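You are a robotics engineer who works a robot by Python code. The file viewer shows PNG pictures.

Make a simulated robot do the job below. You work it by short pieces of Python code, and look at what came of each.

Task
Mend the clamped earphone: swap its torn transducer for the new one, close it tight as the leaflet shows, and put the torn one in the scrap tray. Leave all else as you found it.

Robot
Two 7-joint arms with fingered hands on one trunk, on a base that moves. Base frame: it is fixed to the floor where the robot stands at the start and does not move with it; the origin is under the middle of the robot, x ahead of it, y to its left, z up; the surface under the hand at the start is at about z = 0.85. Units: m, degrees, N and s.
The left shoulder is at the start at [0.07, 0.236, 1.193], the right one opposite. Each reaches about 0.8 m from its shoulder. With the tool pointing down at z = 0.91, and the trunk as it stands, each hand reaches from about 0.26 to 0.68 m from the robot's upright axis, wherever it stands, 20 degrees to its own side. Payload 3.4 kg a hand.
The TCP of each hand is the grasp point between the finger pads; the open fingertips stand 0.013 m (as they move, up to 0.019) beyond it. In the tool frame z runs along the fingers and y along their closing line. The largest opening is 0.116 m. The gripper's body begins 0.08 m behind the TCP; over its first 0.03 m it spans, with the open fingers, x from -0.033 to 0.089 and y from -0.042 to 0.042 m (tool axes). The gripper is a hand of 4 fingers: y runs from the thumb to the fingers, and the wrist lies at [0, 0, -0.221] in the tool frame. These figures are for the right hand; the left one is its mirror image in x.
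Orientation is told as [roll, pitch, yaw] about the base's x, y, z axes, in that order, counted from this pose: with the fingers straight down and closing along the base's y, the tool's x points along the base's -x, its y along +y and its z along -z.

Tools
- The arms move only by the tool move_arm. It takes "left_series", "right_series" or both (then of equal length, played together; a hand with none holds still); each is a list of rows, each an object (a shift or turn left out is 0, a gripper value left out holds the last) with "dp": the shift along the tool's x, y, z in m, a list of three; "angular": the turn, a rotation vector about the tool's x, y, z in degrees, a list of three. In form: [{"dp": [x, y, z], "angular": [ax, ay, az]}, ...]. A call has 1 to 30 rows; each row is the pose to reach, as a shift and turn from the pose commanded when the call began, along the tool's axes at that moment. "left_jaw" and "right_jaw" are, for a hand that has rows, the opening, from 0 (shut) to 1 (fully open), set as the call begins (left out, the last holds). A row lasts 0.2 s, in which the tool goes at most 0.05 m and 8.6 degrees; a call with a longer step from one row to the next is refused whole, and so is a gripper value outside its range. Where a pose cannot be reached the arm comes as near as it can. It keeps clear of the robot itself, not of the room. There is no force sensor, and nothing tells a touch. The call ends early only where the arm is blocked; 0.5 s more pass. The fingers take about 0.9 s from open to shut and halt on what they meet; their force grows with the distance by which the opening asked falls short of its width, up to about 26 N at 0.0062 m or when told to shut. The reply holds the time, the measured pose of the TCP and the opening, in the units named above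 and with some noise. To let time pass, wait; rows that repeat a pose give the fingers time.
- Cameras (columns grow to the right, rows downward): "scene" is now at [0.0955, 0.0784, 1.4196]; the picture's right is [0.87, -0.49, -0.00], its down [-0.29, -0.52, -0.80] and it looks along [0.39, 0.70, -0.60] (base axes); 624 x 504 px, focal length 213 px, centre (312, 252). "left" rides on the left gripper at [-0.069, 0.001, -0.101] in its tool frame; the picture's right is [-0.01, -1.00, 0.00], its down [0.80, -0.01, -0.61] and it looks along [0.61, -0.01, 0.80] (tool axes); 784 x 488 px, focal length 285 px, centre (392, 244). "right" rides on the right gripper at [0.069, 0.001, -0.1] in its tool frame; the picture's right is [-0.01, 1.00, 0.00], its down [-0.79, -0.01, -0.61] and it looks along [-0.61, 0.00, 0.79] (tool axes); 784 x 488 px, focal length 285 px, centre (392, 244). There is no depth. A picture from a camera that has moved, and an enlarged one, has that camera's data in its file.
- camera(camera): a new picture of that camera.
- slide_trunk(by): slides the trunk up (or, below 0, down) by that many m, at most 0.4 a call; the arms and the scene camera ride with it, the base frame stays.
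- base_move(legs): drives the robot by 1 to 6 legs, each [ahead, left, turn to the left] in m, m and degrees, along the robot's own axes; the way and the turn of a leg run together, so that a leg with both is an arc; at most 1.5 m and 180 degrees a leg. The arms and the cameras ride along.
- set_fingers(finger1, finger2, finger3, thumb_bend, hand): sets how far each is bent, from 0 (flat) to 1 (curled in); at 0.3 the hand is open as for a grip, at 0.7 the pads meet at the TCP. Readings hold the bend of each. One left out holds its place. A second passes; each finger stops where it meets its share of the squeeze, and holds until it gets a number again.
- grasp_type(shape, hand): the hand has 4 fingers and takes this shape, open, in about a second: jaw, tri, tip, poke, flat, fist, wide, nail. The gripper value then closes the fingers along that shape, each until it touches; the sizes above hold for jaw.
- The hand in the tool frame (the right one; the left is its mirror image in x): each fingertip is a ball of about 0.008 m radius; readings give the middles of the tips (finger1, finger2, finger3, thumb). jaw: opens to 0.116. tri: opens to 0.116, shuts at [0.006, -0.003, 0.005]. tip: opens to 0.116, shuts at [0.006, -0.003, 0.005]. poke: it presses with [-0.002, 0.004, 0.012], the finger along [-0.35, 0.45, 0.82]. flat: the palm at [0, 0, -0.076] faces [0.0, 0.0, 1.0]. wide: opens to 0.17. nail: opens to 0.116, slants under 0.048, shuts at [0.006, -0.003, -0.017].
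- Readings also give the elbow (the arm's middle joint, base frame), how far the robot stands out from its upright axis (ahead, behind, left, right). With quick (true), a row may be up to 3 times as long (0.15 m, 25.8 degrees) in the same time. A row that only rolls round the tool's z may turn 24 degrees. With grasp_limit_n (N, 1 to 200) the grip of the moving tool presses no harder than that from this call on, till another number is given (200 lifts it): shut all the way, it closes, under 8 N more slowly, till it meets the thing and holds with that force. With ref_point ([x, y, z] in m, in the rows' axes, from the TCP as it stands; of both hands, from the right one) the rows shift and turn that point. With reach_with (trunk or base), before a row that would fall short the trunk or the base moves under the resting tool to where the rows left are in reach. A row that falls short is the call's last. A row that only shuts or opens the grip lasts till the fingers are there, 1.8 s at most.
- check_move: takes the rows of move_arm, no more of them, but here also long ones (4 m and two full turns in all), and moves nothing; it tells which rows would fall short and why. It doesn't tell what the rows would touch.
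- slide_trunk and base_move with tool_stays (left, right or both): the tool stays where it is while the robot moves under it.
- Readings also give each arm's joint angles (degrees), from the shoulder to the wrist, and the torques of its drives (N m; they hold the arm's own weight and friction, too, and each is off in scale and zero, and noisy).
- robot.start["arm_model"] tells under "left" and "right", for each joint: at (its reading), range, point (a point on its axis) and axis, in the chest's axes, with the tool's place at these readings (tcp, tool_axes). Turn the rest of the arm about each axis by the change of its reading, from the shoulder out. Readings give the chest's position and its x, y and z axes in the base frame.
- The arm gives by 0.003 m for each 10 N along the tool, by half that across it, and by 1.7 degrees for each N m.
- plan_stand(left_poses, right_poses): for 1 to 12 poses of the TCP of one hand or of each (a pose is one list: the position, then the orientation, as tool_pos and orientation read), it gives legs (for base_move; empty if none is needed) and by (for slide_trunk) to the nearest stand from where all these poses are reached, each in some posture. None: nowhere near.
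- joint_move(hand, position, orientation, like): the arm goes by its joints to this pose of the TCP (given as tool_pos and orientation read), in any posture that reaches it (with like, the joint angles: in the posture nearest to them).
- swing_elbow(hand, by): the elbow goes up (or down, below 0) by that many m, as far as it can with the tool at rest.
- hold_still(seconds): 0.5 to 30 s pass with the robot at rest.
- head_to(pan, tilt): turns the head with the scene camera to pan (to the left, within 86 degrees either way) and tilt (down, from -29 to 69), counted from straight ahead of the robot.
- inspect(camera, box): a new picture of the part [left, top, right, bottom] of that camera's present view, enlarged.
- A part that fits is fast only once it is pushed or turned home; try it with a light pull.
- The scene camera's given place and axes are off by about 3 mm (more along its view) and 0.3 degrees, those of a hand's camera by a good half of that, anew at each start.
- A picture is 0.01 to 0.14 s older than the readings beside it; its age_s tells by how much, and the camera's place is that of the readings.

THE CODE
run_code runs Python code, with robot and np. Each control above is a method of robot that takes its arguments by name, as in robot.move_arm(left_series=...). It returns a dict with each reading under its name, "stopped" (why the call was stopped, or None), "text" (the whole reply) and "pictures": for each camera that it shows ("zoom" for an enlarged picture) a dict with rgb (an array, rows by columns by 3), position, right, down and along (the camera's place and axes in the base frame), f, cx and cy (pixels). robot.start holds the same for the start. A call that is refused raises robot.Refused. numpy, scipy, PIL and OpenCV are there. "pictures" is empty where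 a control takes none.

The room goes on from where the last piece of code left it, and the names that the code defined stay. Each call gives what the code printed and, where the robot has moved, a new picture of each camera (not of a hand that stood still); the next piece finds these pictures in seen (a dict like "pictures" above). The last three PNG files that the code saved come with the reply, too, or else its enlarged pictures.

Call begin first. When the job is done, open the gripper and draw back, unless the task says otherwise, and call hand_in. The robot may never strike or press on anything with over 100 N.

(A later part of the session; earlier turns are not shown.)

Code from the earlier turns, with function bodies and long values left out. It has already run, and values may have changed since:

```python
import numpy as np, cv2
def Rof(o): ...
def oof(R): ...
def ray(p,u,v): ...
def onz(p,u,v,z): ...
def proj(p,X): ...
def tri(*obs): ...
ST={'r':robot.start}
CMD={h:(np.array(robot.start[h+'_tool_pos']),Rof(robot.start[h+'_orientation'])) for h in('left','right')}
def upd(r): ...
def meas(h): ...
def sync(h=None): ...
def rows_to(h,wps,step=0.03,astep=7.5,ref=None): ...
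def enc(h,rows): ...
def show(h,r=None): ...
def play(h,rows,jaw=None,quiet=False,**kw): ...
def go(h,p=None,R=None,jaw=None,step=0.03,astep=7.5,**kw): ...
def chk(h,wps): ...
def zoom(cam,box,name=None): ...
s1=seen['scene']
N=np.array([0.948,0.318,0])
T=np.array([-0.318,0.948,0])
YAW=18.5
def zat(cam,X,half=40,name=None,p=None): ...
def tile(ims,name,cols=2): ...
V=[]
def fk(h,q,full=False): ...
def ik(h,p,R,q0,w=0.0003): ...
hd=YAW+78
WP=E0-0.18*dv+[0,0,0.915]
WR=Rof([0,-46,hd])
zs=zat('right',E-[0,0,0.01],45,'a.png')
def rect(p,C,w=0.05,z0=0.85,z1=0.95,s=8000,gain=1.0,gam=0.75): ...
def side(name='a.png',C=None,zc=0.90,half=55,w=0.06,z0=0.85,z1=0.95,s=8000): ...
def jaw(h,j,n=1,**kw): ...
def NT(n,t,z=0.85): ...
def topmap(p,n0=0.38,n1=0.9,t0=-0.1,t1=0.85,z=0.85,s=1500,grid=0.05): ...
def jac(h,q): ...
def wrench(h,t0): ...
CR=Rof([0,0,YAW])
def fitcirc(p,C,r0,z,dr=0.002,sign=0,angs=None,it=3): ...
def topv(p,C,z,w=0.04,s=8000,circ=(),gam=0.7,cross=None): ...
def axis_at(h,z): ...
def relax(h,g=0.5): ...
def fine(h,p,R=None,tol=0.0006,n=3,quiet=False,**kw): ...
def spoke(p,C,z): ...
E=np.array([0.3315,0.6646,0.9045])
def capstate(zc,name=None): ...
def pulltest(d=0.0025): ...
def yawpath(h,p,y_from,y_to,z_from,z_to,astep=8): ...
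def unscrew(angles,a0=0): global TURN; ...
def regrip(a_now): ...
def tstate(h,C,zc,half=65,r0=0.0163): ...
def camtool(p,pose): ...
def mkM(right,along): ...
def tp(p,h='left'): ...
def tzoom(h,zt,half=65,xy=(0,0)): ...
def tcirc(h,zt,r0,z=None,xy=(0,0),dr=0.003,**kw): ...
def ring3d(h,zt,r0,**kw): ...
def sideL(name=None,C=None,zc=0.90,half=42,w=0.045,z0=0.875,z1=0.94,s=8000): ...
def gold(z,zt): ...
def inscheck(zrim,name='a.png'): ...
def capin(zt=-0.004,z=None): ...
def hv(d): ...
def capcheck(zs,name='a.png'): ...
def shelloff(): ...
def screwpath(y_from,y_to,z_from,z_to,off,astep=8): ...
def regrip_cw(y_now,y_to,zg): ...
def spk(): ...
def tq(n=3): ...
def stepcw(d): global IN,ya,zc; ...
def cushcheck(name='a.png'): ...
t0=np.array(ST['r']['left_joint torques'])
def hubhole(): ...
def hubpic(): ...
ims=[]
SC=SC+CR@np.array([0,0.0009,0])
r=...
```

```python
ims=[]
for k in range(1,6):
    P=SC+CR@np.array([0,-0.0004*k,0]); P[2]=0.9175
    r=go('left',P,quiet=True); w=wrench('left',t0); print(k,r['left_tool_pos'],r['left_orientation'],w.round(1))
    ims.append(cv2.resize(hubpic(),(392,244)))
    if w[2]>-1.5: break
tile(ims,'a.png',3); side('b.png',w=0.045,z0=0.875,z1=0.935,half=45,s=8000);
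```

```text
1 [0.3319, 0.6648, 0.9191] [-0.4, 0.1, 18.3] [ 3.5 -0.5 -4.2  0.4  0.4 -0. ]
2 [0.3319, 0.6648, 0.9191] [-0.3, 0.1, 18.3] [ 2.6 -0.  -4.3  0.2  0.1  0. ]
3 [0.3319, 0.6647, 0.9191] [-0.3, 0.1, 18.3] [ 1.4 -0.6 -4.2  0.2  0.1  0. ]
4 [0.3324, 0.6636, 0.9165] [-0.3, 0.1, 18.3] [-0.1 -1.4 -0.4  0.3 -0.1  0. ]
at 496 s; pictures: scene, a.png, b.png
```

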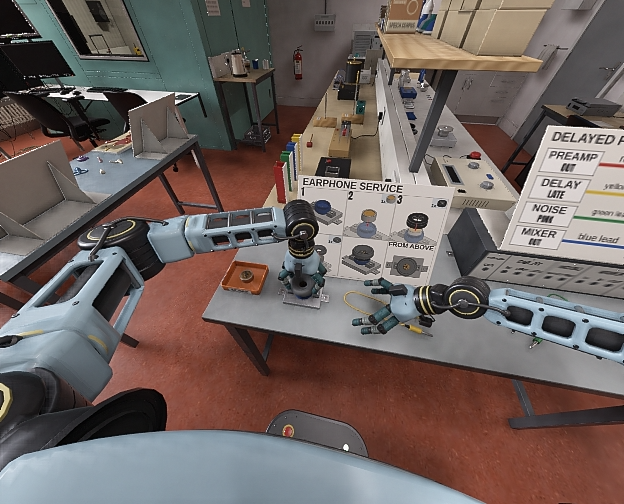

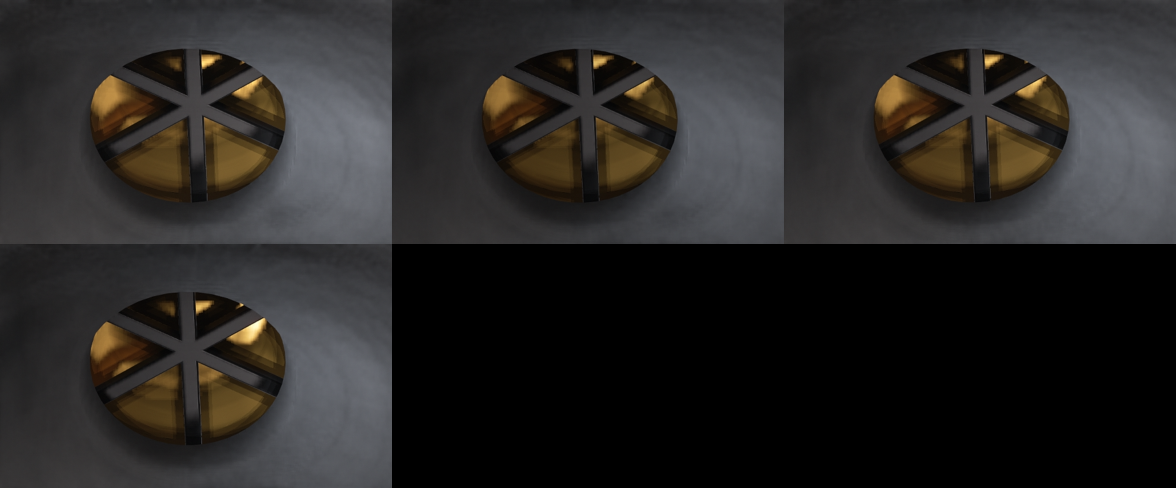

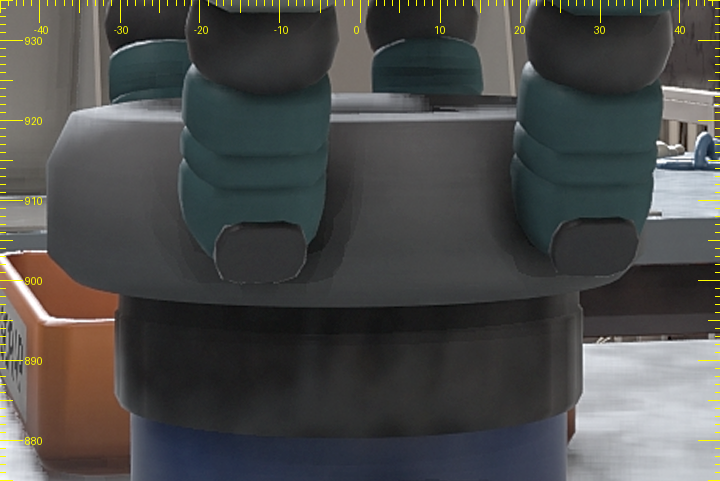

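```python
SC=CMD['left'][0]*[1,1,0]; ims=[]
for zz in (0.916,0.9145,0.913,0.9115,0.910,0.9085,0.907):
    r=go('left',SC+[0,0,zz],quiet=True); w=wrench('left',t0); print(zz,r['left_tool_pos'],r['left_orientation'],r['left_opening'],w.round(1))
    ims.append(side(None,w=0.045,z0=0.875,z1=0.93,half=45,s=8000))
    if w[2]<-17 or r['stopped']: break
tile(ims,'a.png')
```

```text
0.916 [0.333, 0.6641, 0.9164] [-0.1, -0.1, 18.3] 0.055 [ 1.6 -2.1 -0.5  0.3  0.3 -0. ]
0.9145 [0.333, 0.6644, 0.9159] [-0.1, -0.1, 18.3] 0.055 [ 0.1 -2.  -2.6  0.1 -0.1 -0. ]
0.913 [0.3326, 0.6637, 0.9149] [-0.1, -0.1, 18.3] 0.055 [ 2.4 -3.1 -5.9  0.3  0.3 -0. ]
0.9115 [0.3327, 0.6636, 0.9148] [0.0, -0.1, 18.4] 0.0549 [ 3.2 -4.  -8.8  0.2  0.2 -0. ]
0.91 [0.3327, 0.6636, 0.9147] [-0.1, -0.1, 18.3] 0.0549 [  1.1  -2.6 -11.7   0.   -0.1  -0. ]
0.9085 [0.3326, 0.6635, 0.9145] [-0.1, -0.2, 18.4] 0.0549 [ -1.8  -3.4 -16.    0.   -0.3  -0. ]
0.907 [0.3319, 0.6624, 0.9144] [0.1, -0.2, 18.3] 0.0546 [  3.4  -4.1 -20.7   0.3   0.5   0. ]
at 502 s; pictures: scene, left, a.png
```

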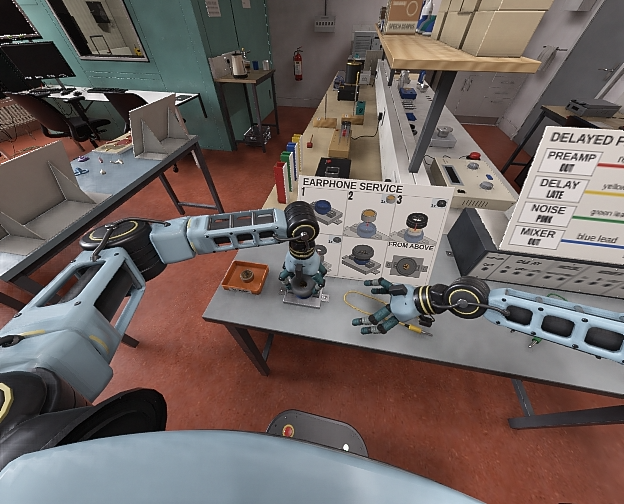

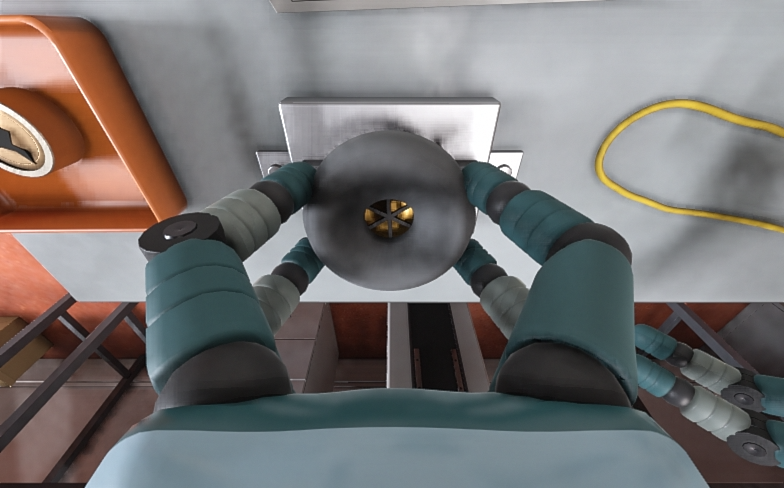

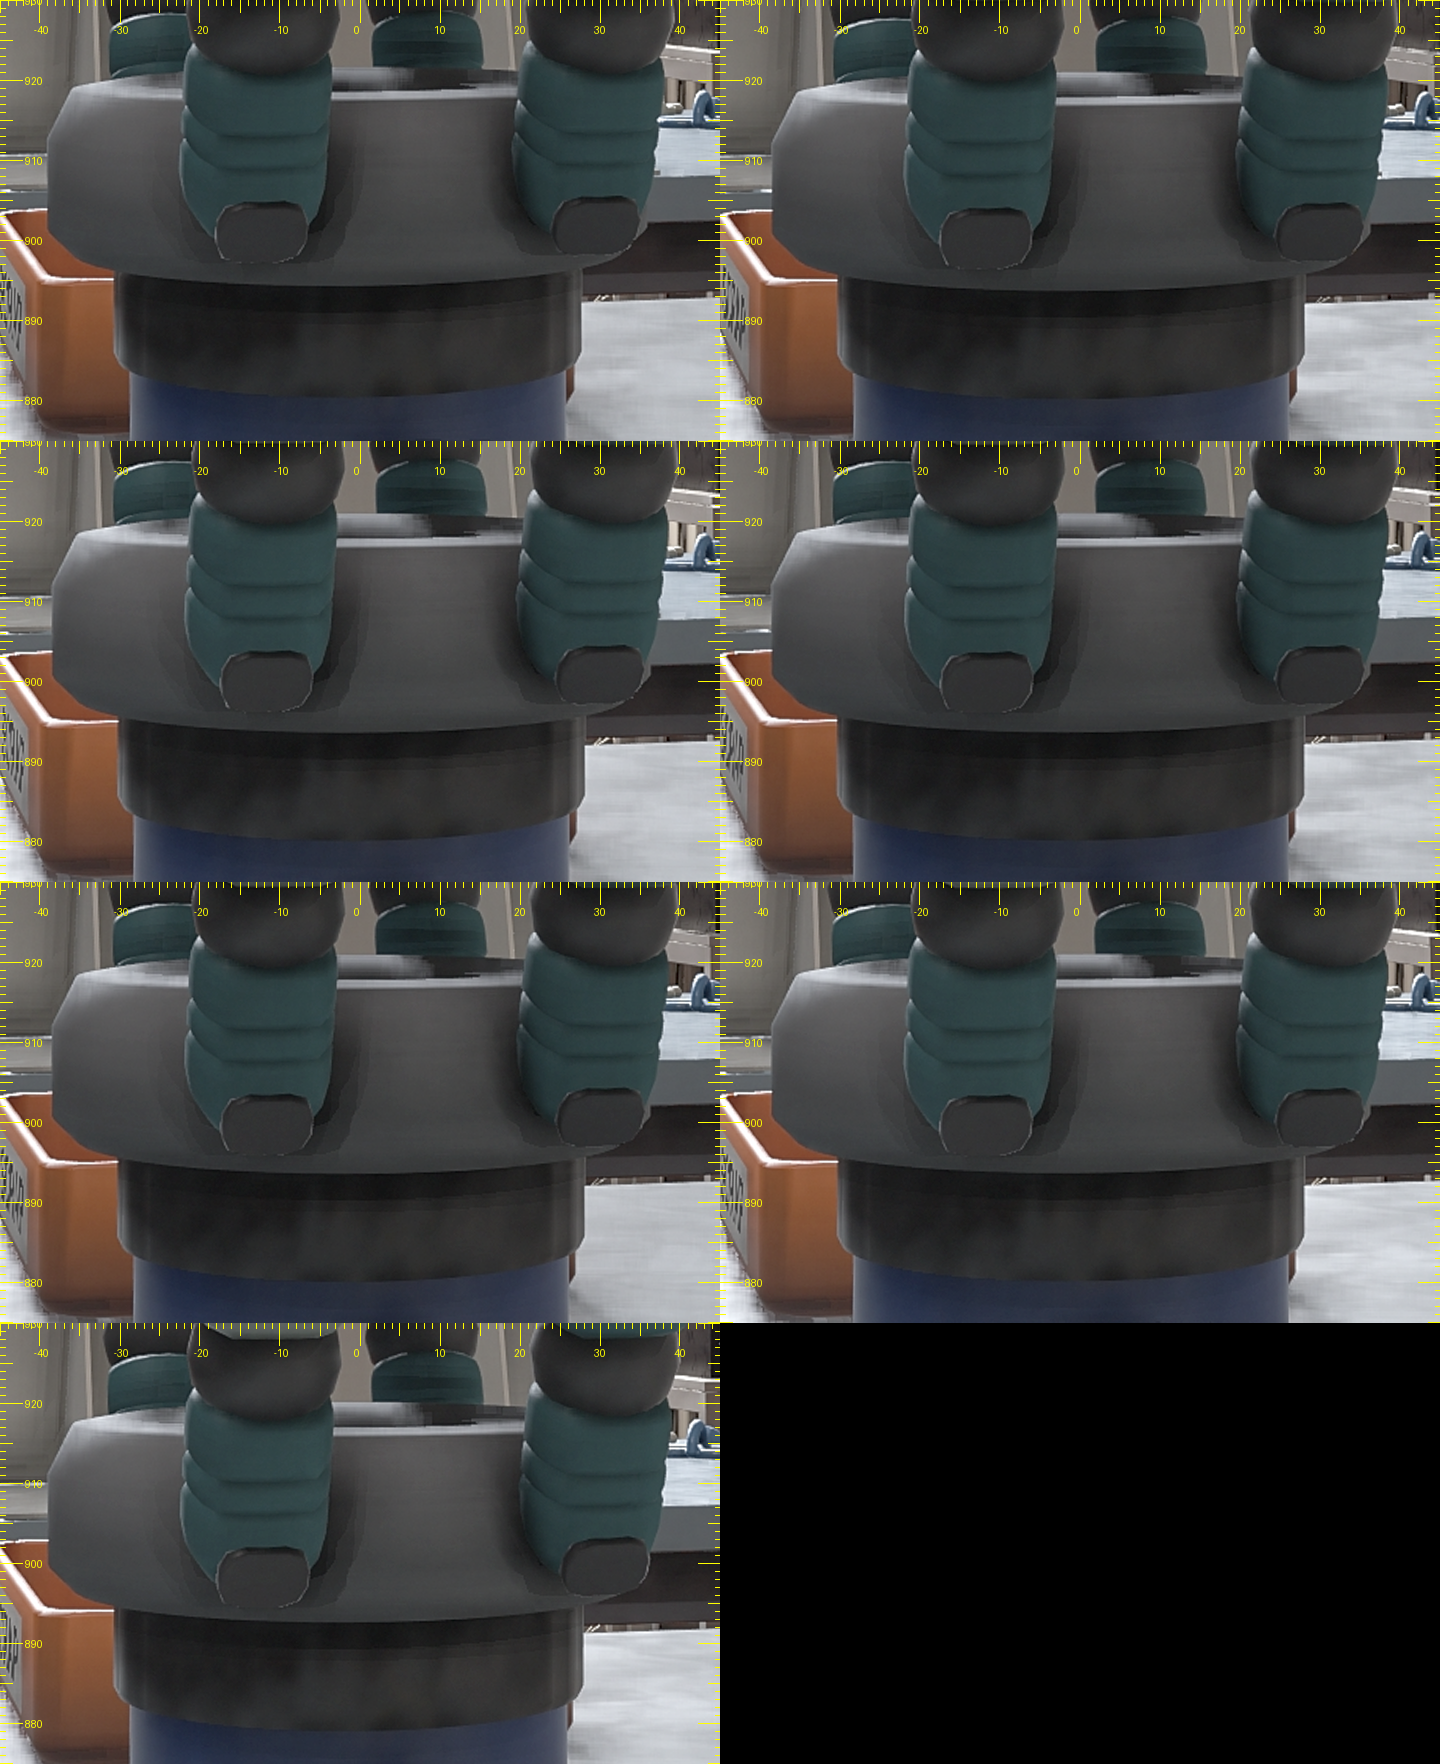

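```python
ims=[]
for zz in (0.912,0.9148,0.916,0.9168,0.9175):
    r=go('left',SC+[0,0,zz],quiet=True); w=wrench('left',t0); print(zz,r['left_tool_pos'],r['left_opening'],w.round(1))
    if zz>0.914: ims.append(side(None,w=0.045,z0=0.875,z1=0.93,half=45,s=8000))
    if w[2]>3.2 or r['stopped']: break
tile(ims,'a.png')
```

```text
0.912 [0.3319, 0.6624, 0.9148] 0.0546 [-0.7  0.8 -7.5 -0.3 -0.4  0. ]
0.9148 [0.3327, 0.6641, 0.9157] 0.0546 [-1.   0.1  1.2 -0.1 -0.4  0.1]
0.916 [0.3326, 0.6642, 0.9157] 0.0546 [-3.4  1.6  1.6 -0.4 -0.8  0.1]
0.9168 [0.3326, 0.6642, 0.9158] 0.0546 [ 1.6 -0.8  4.1  0.3  0.5  0.1]
at 504 s; pictures: scene, a.png
```

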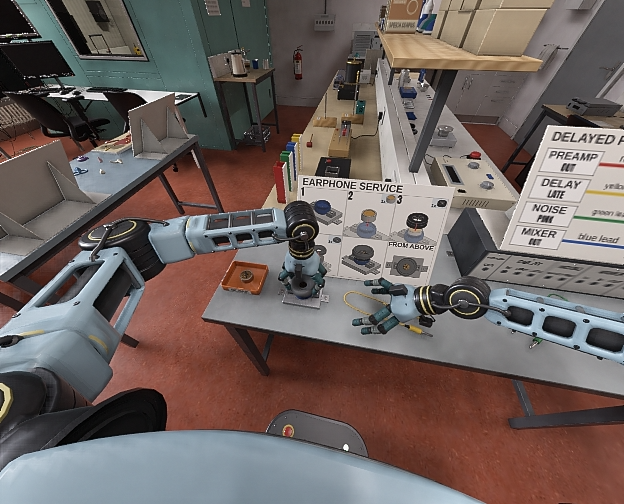

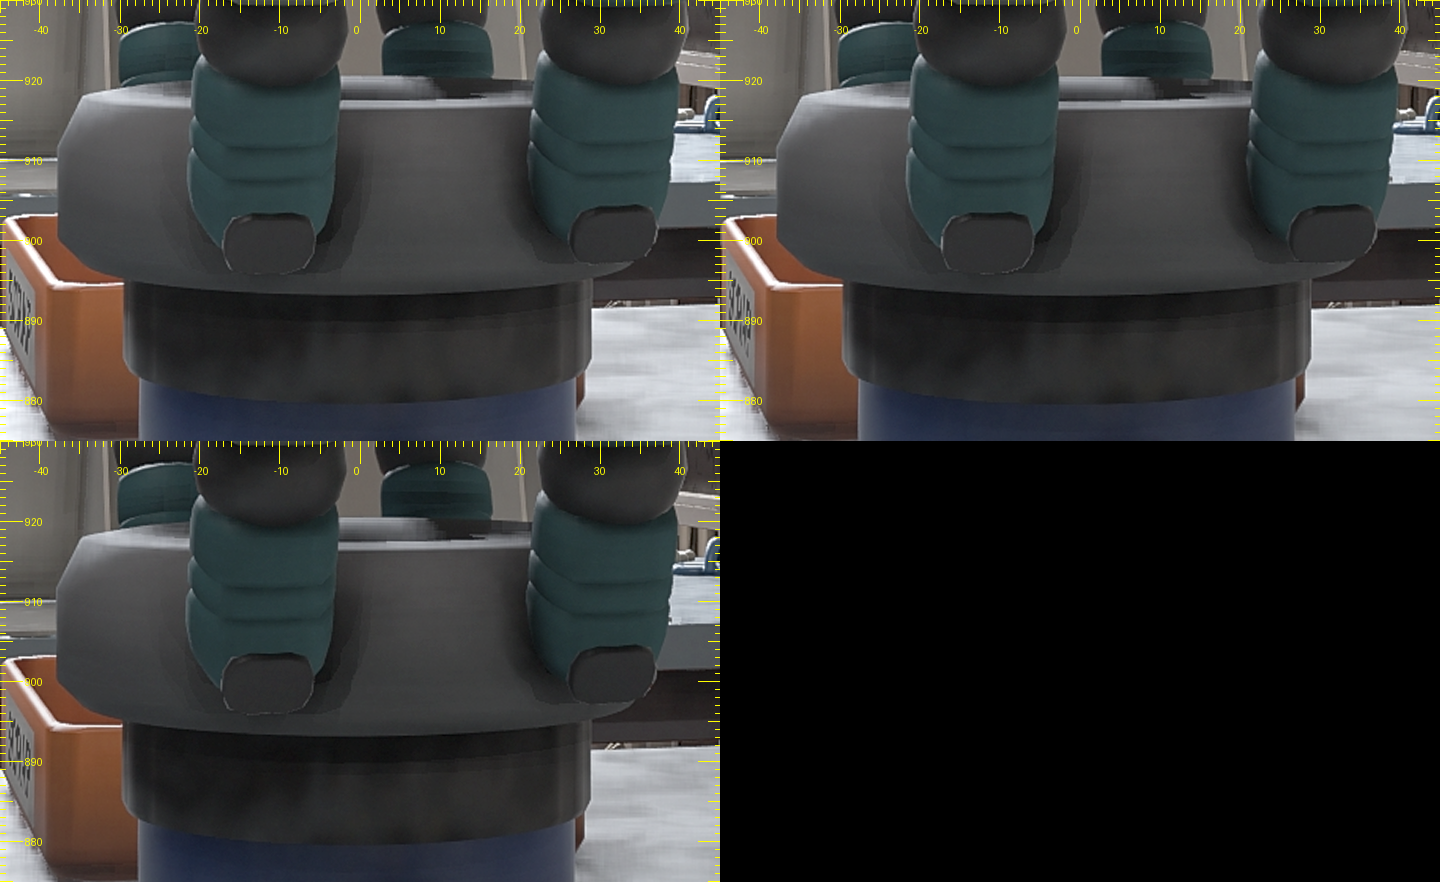

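```python
for zz in (0.913,0.910,0.9135):
    r=go('left',SC+[0,0,zz],quiet=True); print(zz,r['left_tool_pos'],wrench('left',t0).round(1))
jaw('left',0.85,3)
go('left',SC+[0,0,0.975],step=0.012)
upd(robot.hold_still(seconds=1.0))
zn=zat('right',E-[0,0,0.01],45)
tile([rect(zs,E,0.045,0.86,0.93,8700),rect(zn,E,0.045,0.86,0.93,8700),V[1]['z']['rgb'],zat('left',E,42)['rgb']],'a.png')
```

```text
0.913 [0.3327, 0.6642, 0.9155] [ 2.8  0.1 -4.7  0.   0.2  0. ]
0.91 [0.3326, 0.6642, 0.9153] [  1.5   0.  -12.3  -0.1   0.    0. ]
0.9135 [0.3327, 0.6642, 0.9155] [-1.1  2.  -3.9 -0.2 -0.5  0. ]
left t 508.5 pos [0.3319, 0.6633, 0.9752] ori [-0.1, -0.1, 18.3] open 0.0995 q [79.7, 37.0, -80.2, 105.3, -97.1, 95.4, -21.7] stopped None
at 510 s; pictures: scene, left, a.png
```

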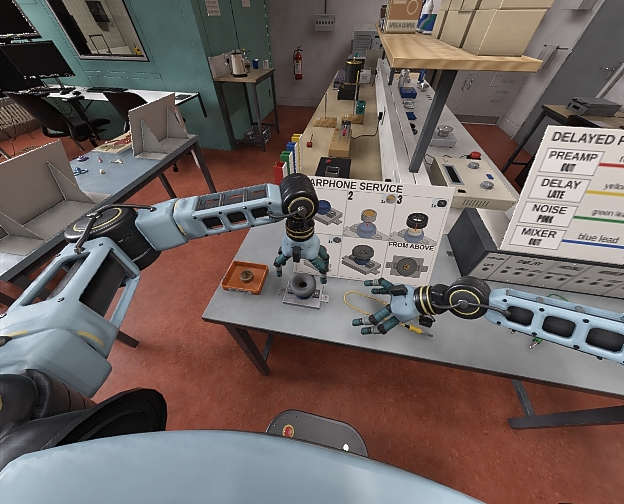

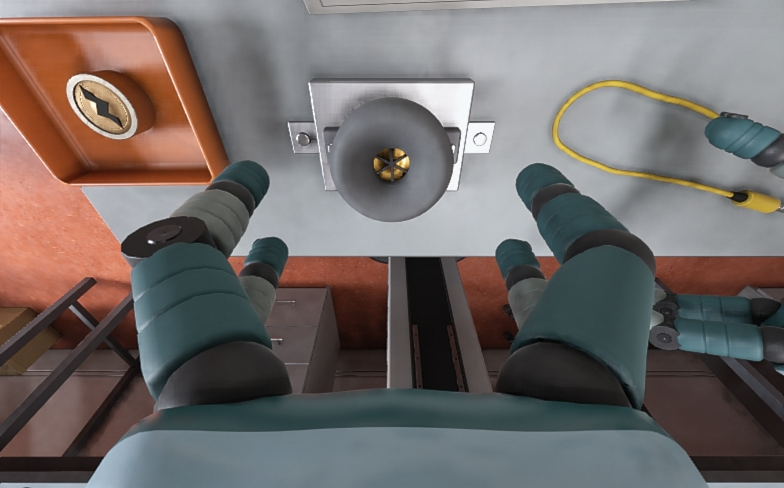

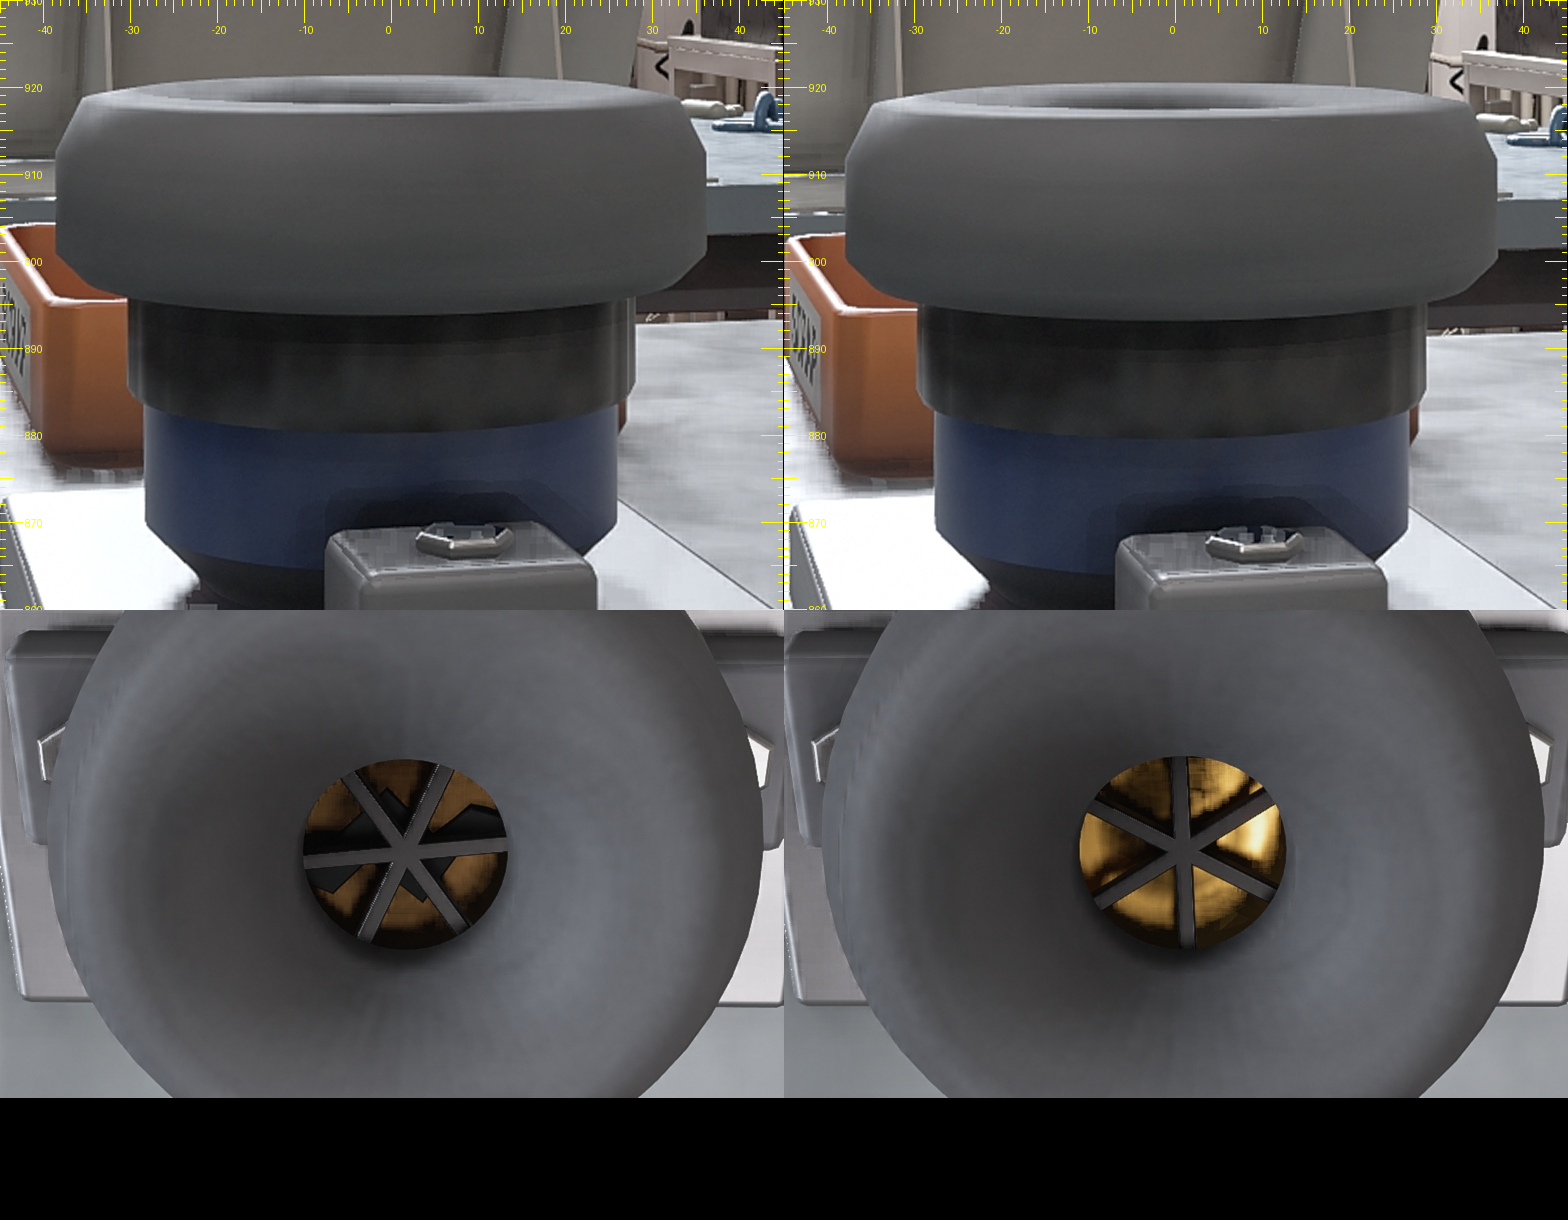

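```python
play('left',rows_to('left',[(SC+[0,0,1.03]-0.03*N,None),(NT(0.40,0.82,1.07),Rof([0,0,YAW]))]),jaw=1.0)
play('right',rows_to('right',[(WP+[0,0,0.06],WR),(WP+[0,0,0.11]+0.02*N-0.08*T,Rof([0,-15,hd])),(NT(0.44,0.10,1.09),Rof([0,0,YAW+40]))]),jaw=1.0)
upd(robot.hold_still(seconds=2.0))
pf=robot.camera(camera='scene')['pictures']['scene']
tile([topmap(s1,0.38,0.78,-0.45,0.85,s=1100),topmap(pf,0.38,0.78,-0.45,0.85,s=1100)],'a.png',1)
zoom('scene',[205,225,345,335],'b.png');
```

```text
left t 513.6 pos [0.1205, 0.9055, 1.0715] ori [-0.2, 0.0, 18.3] open 0.116 q [82.5, 102.0, -65.5, 127.0, -78.2, 102.5, -62.5] stopped None
right t 517.1 pos [0.3876, 0.2323, 1.0924] ori [-0.1, 0.0, 58.2] open 0.1161 q [126.1, 80.0, -108.3, 122.1, -75.5, 101.3, 91.7] stopped None
at 519 s; pictures: scene, right, left, a.png, b.png
```

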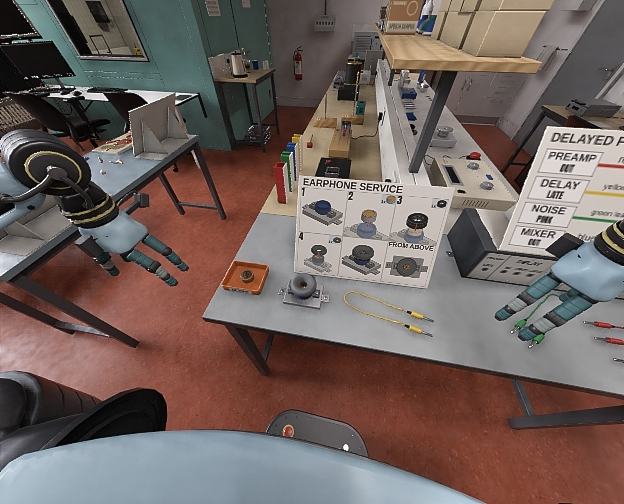

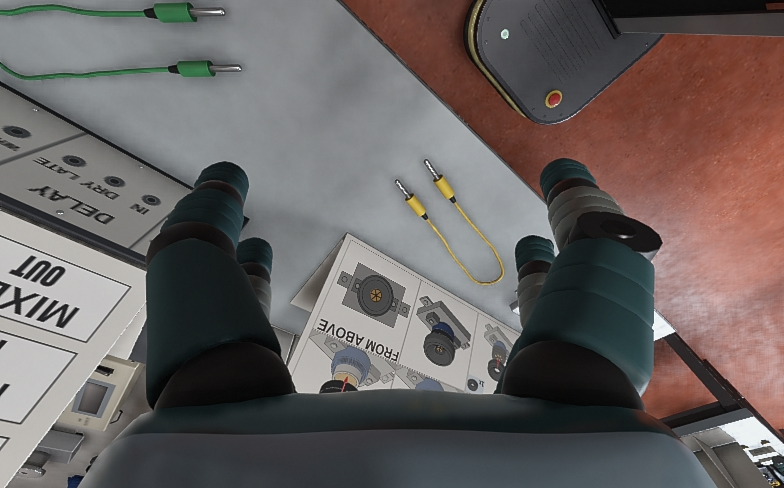

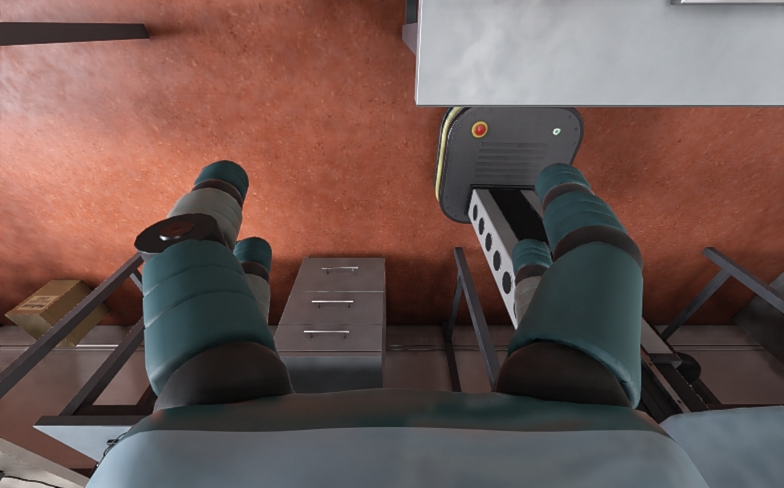

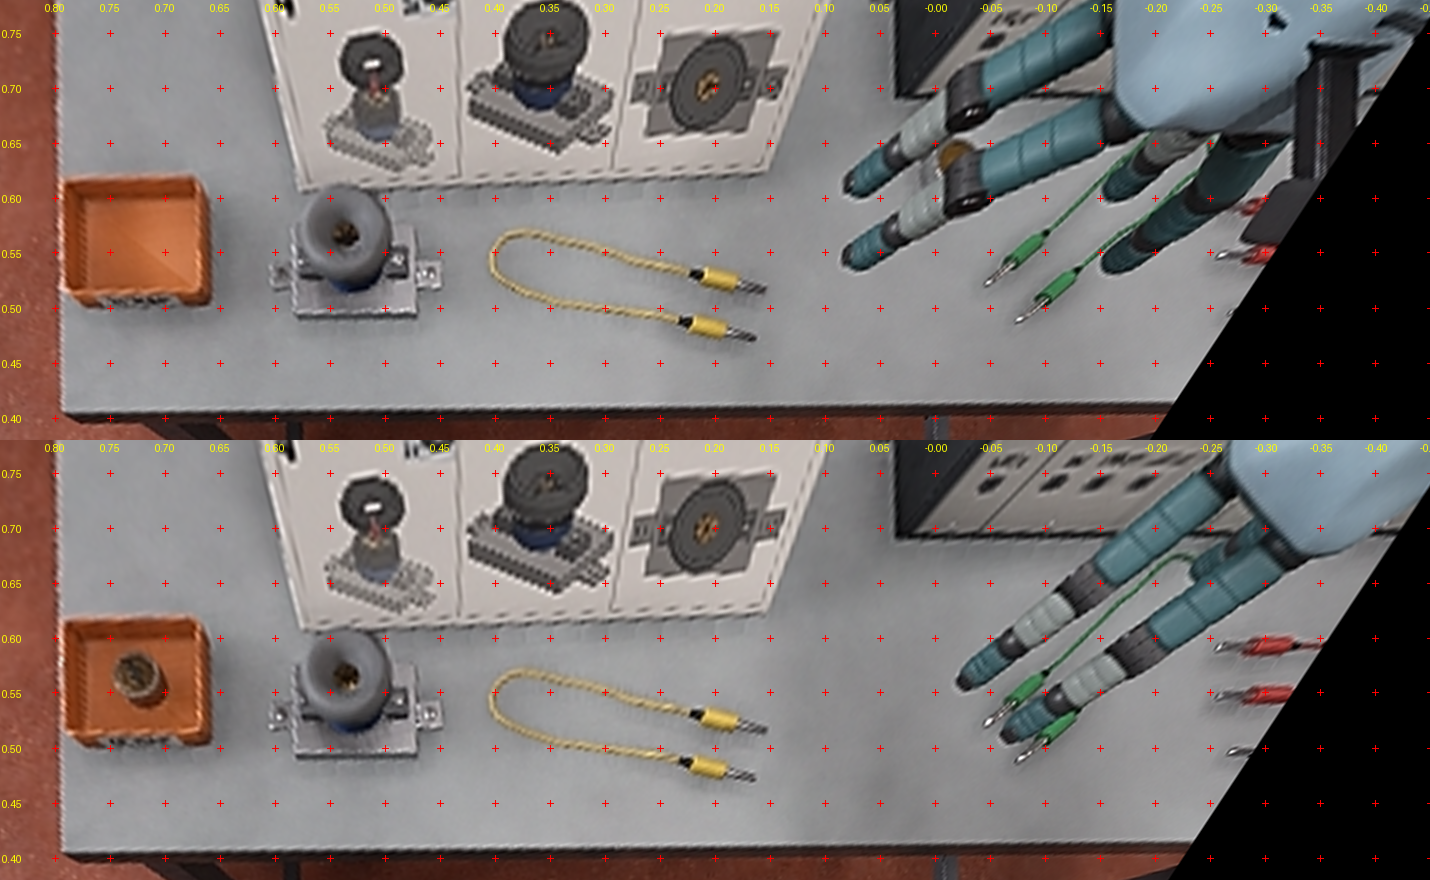

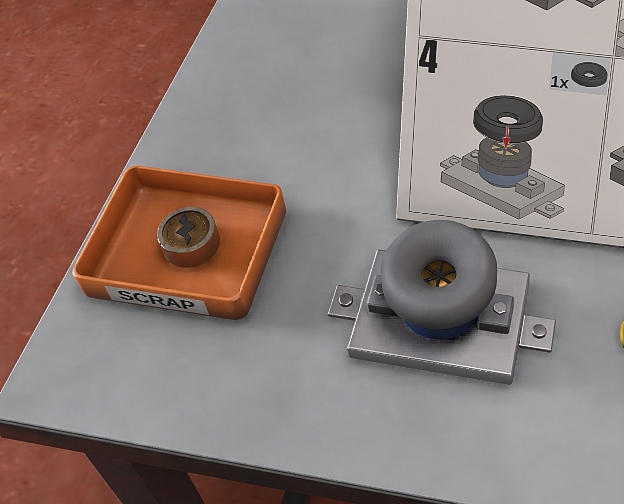

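Request:
hand_in()

```text
Handed in.
```

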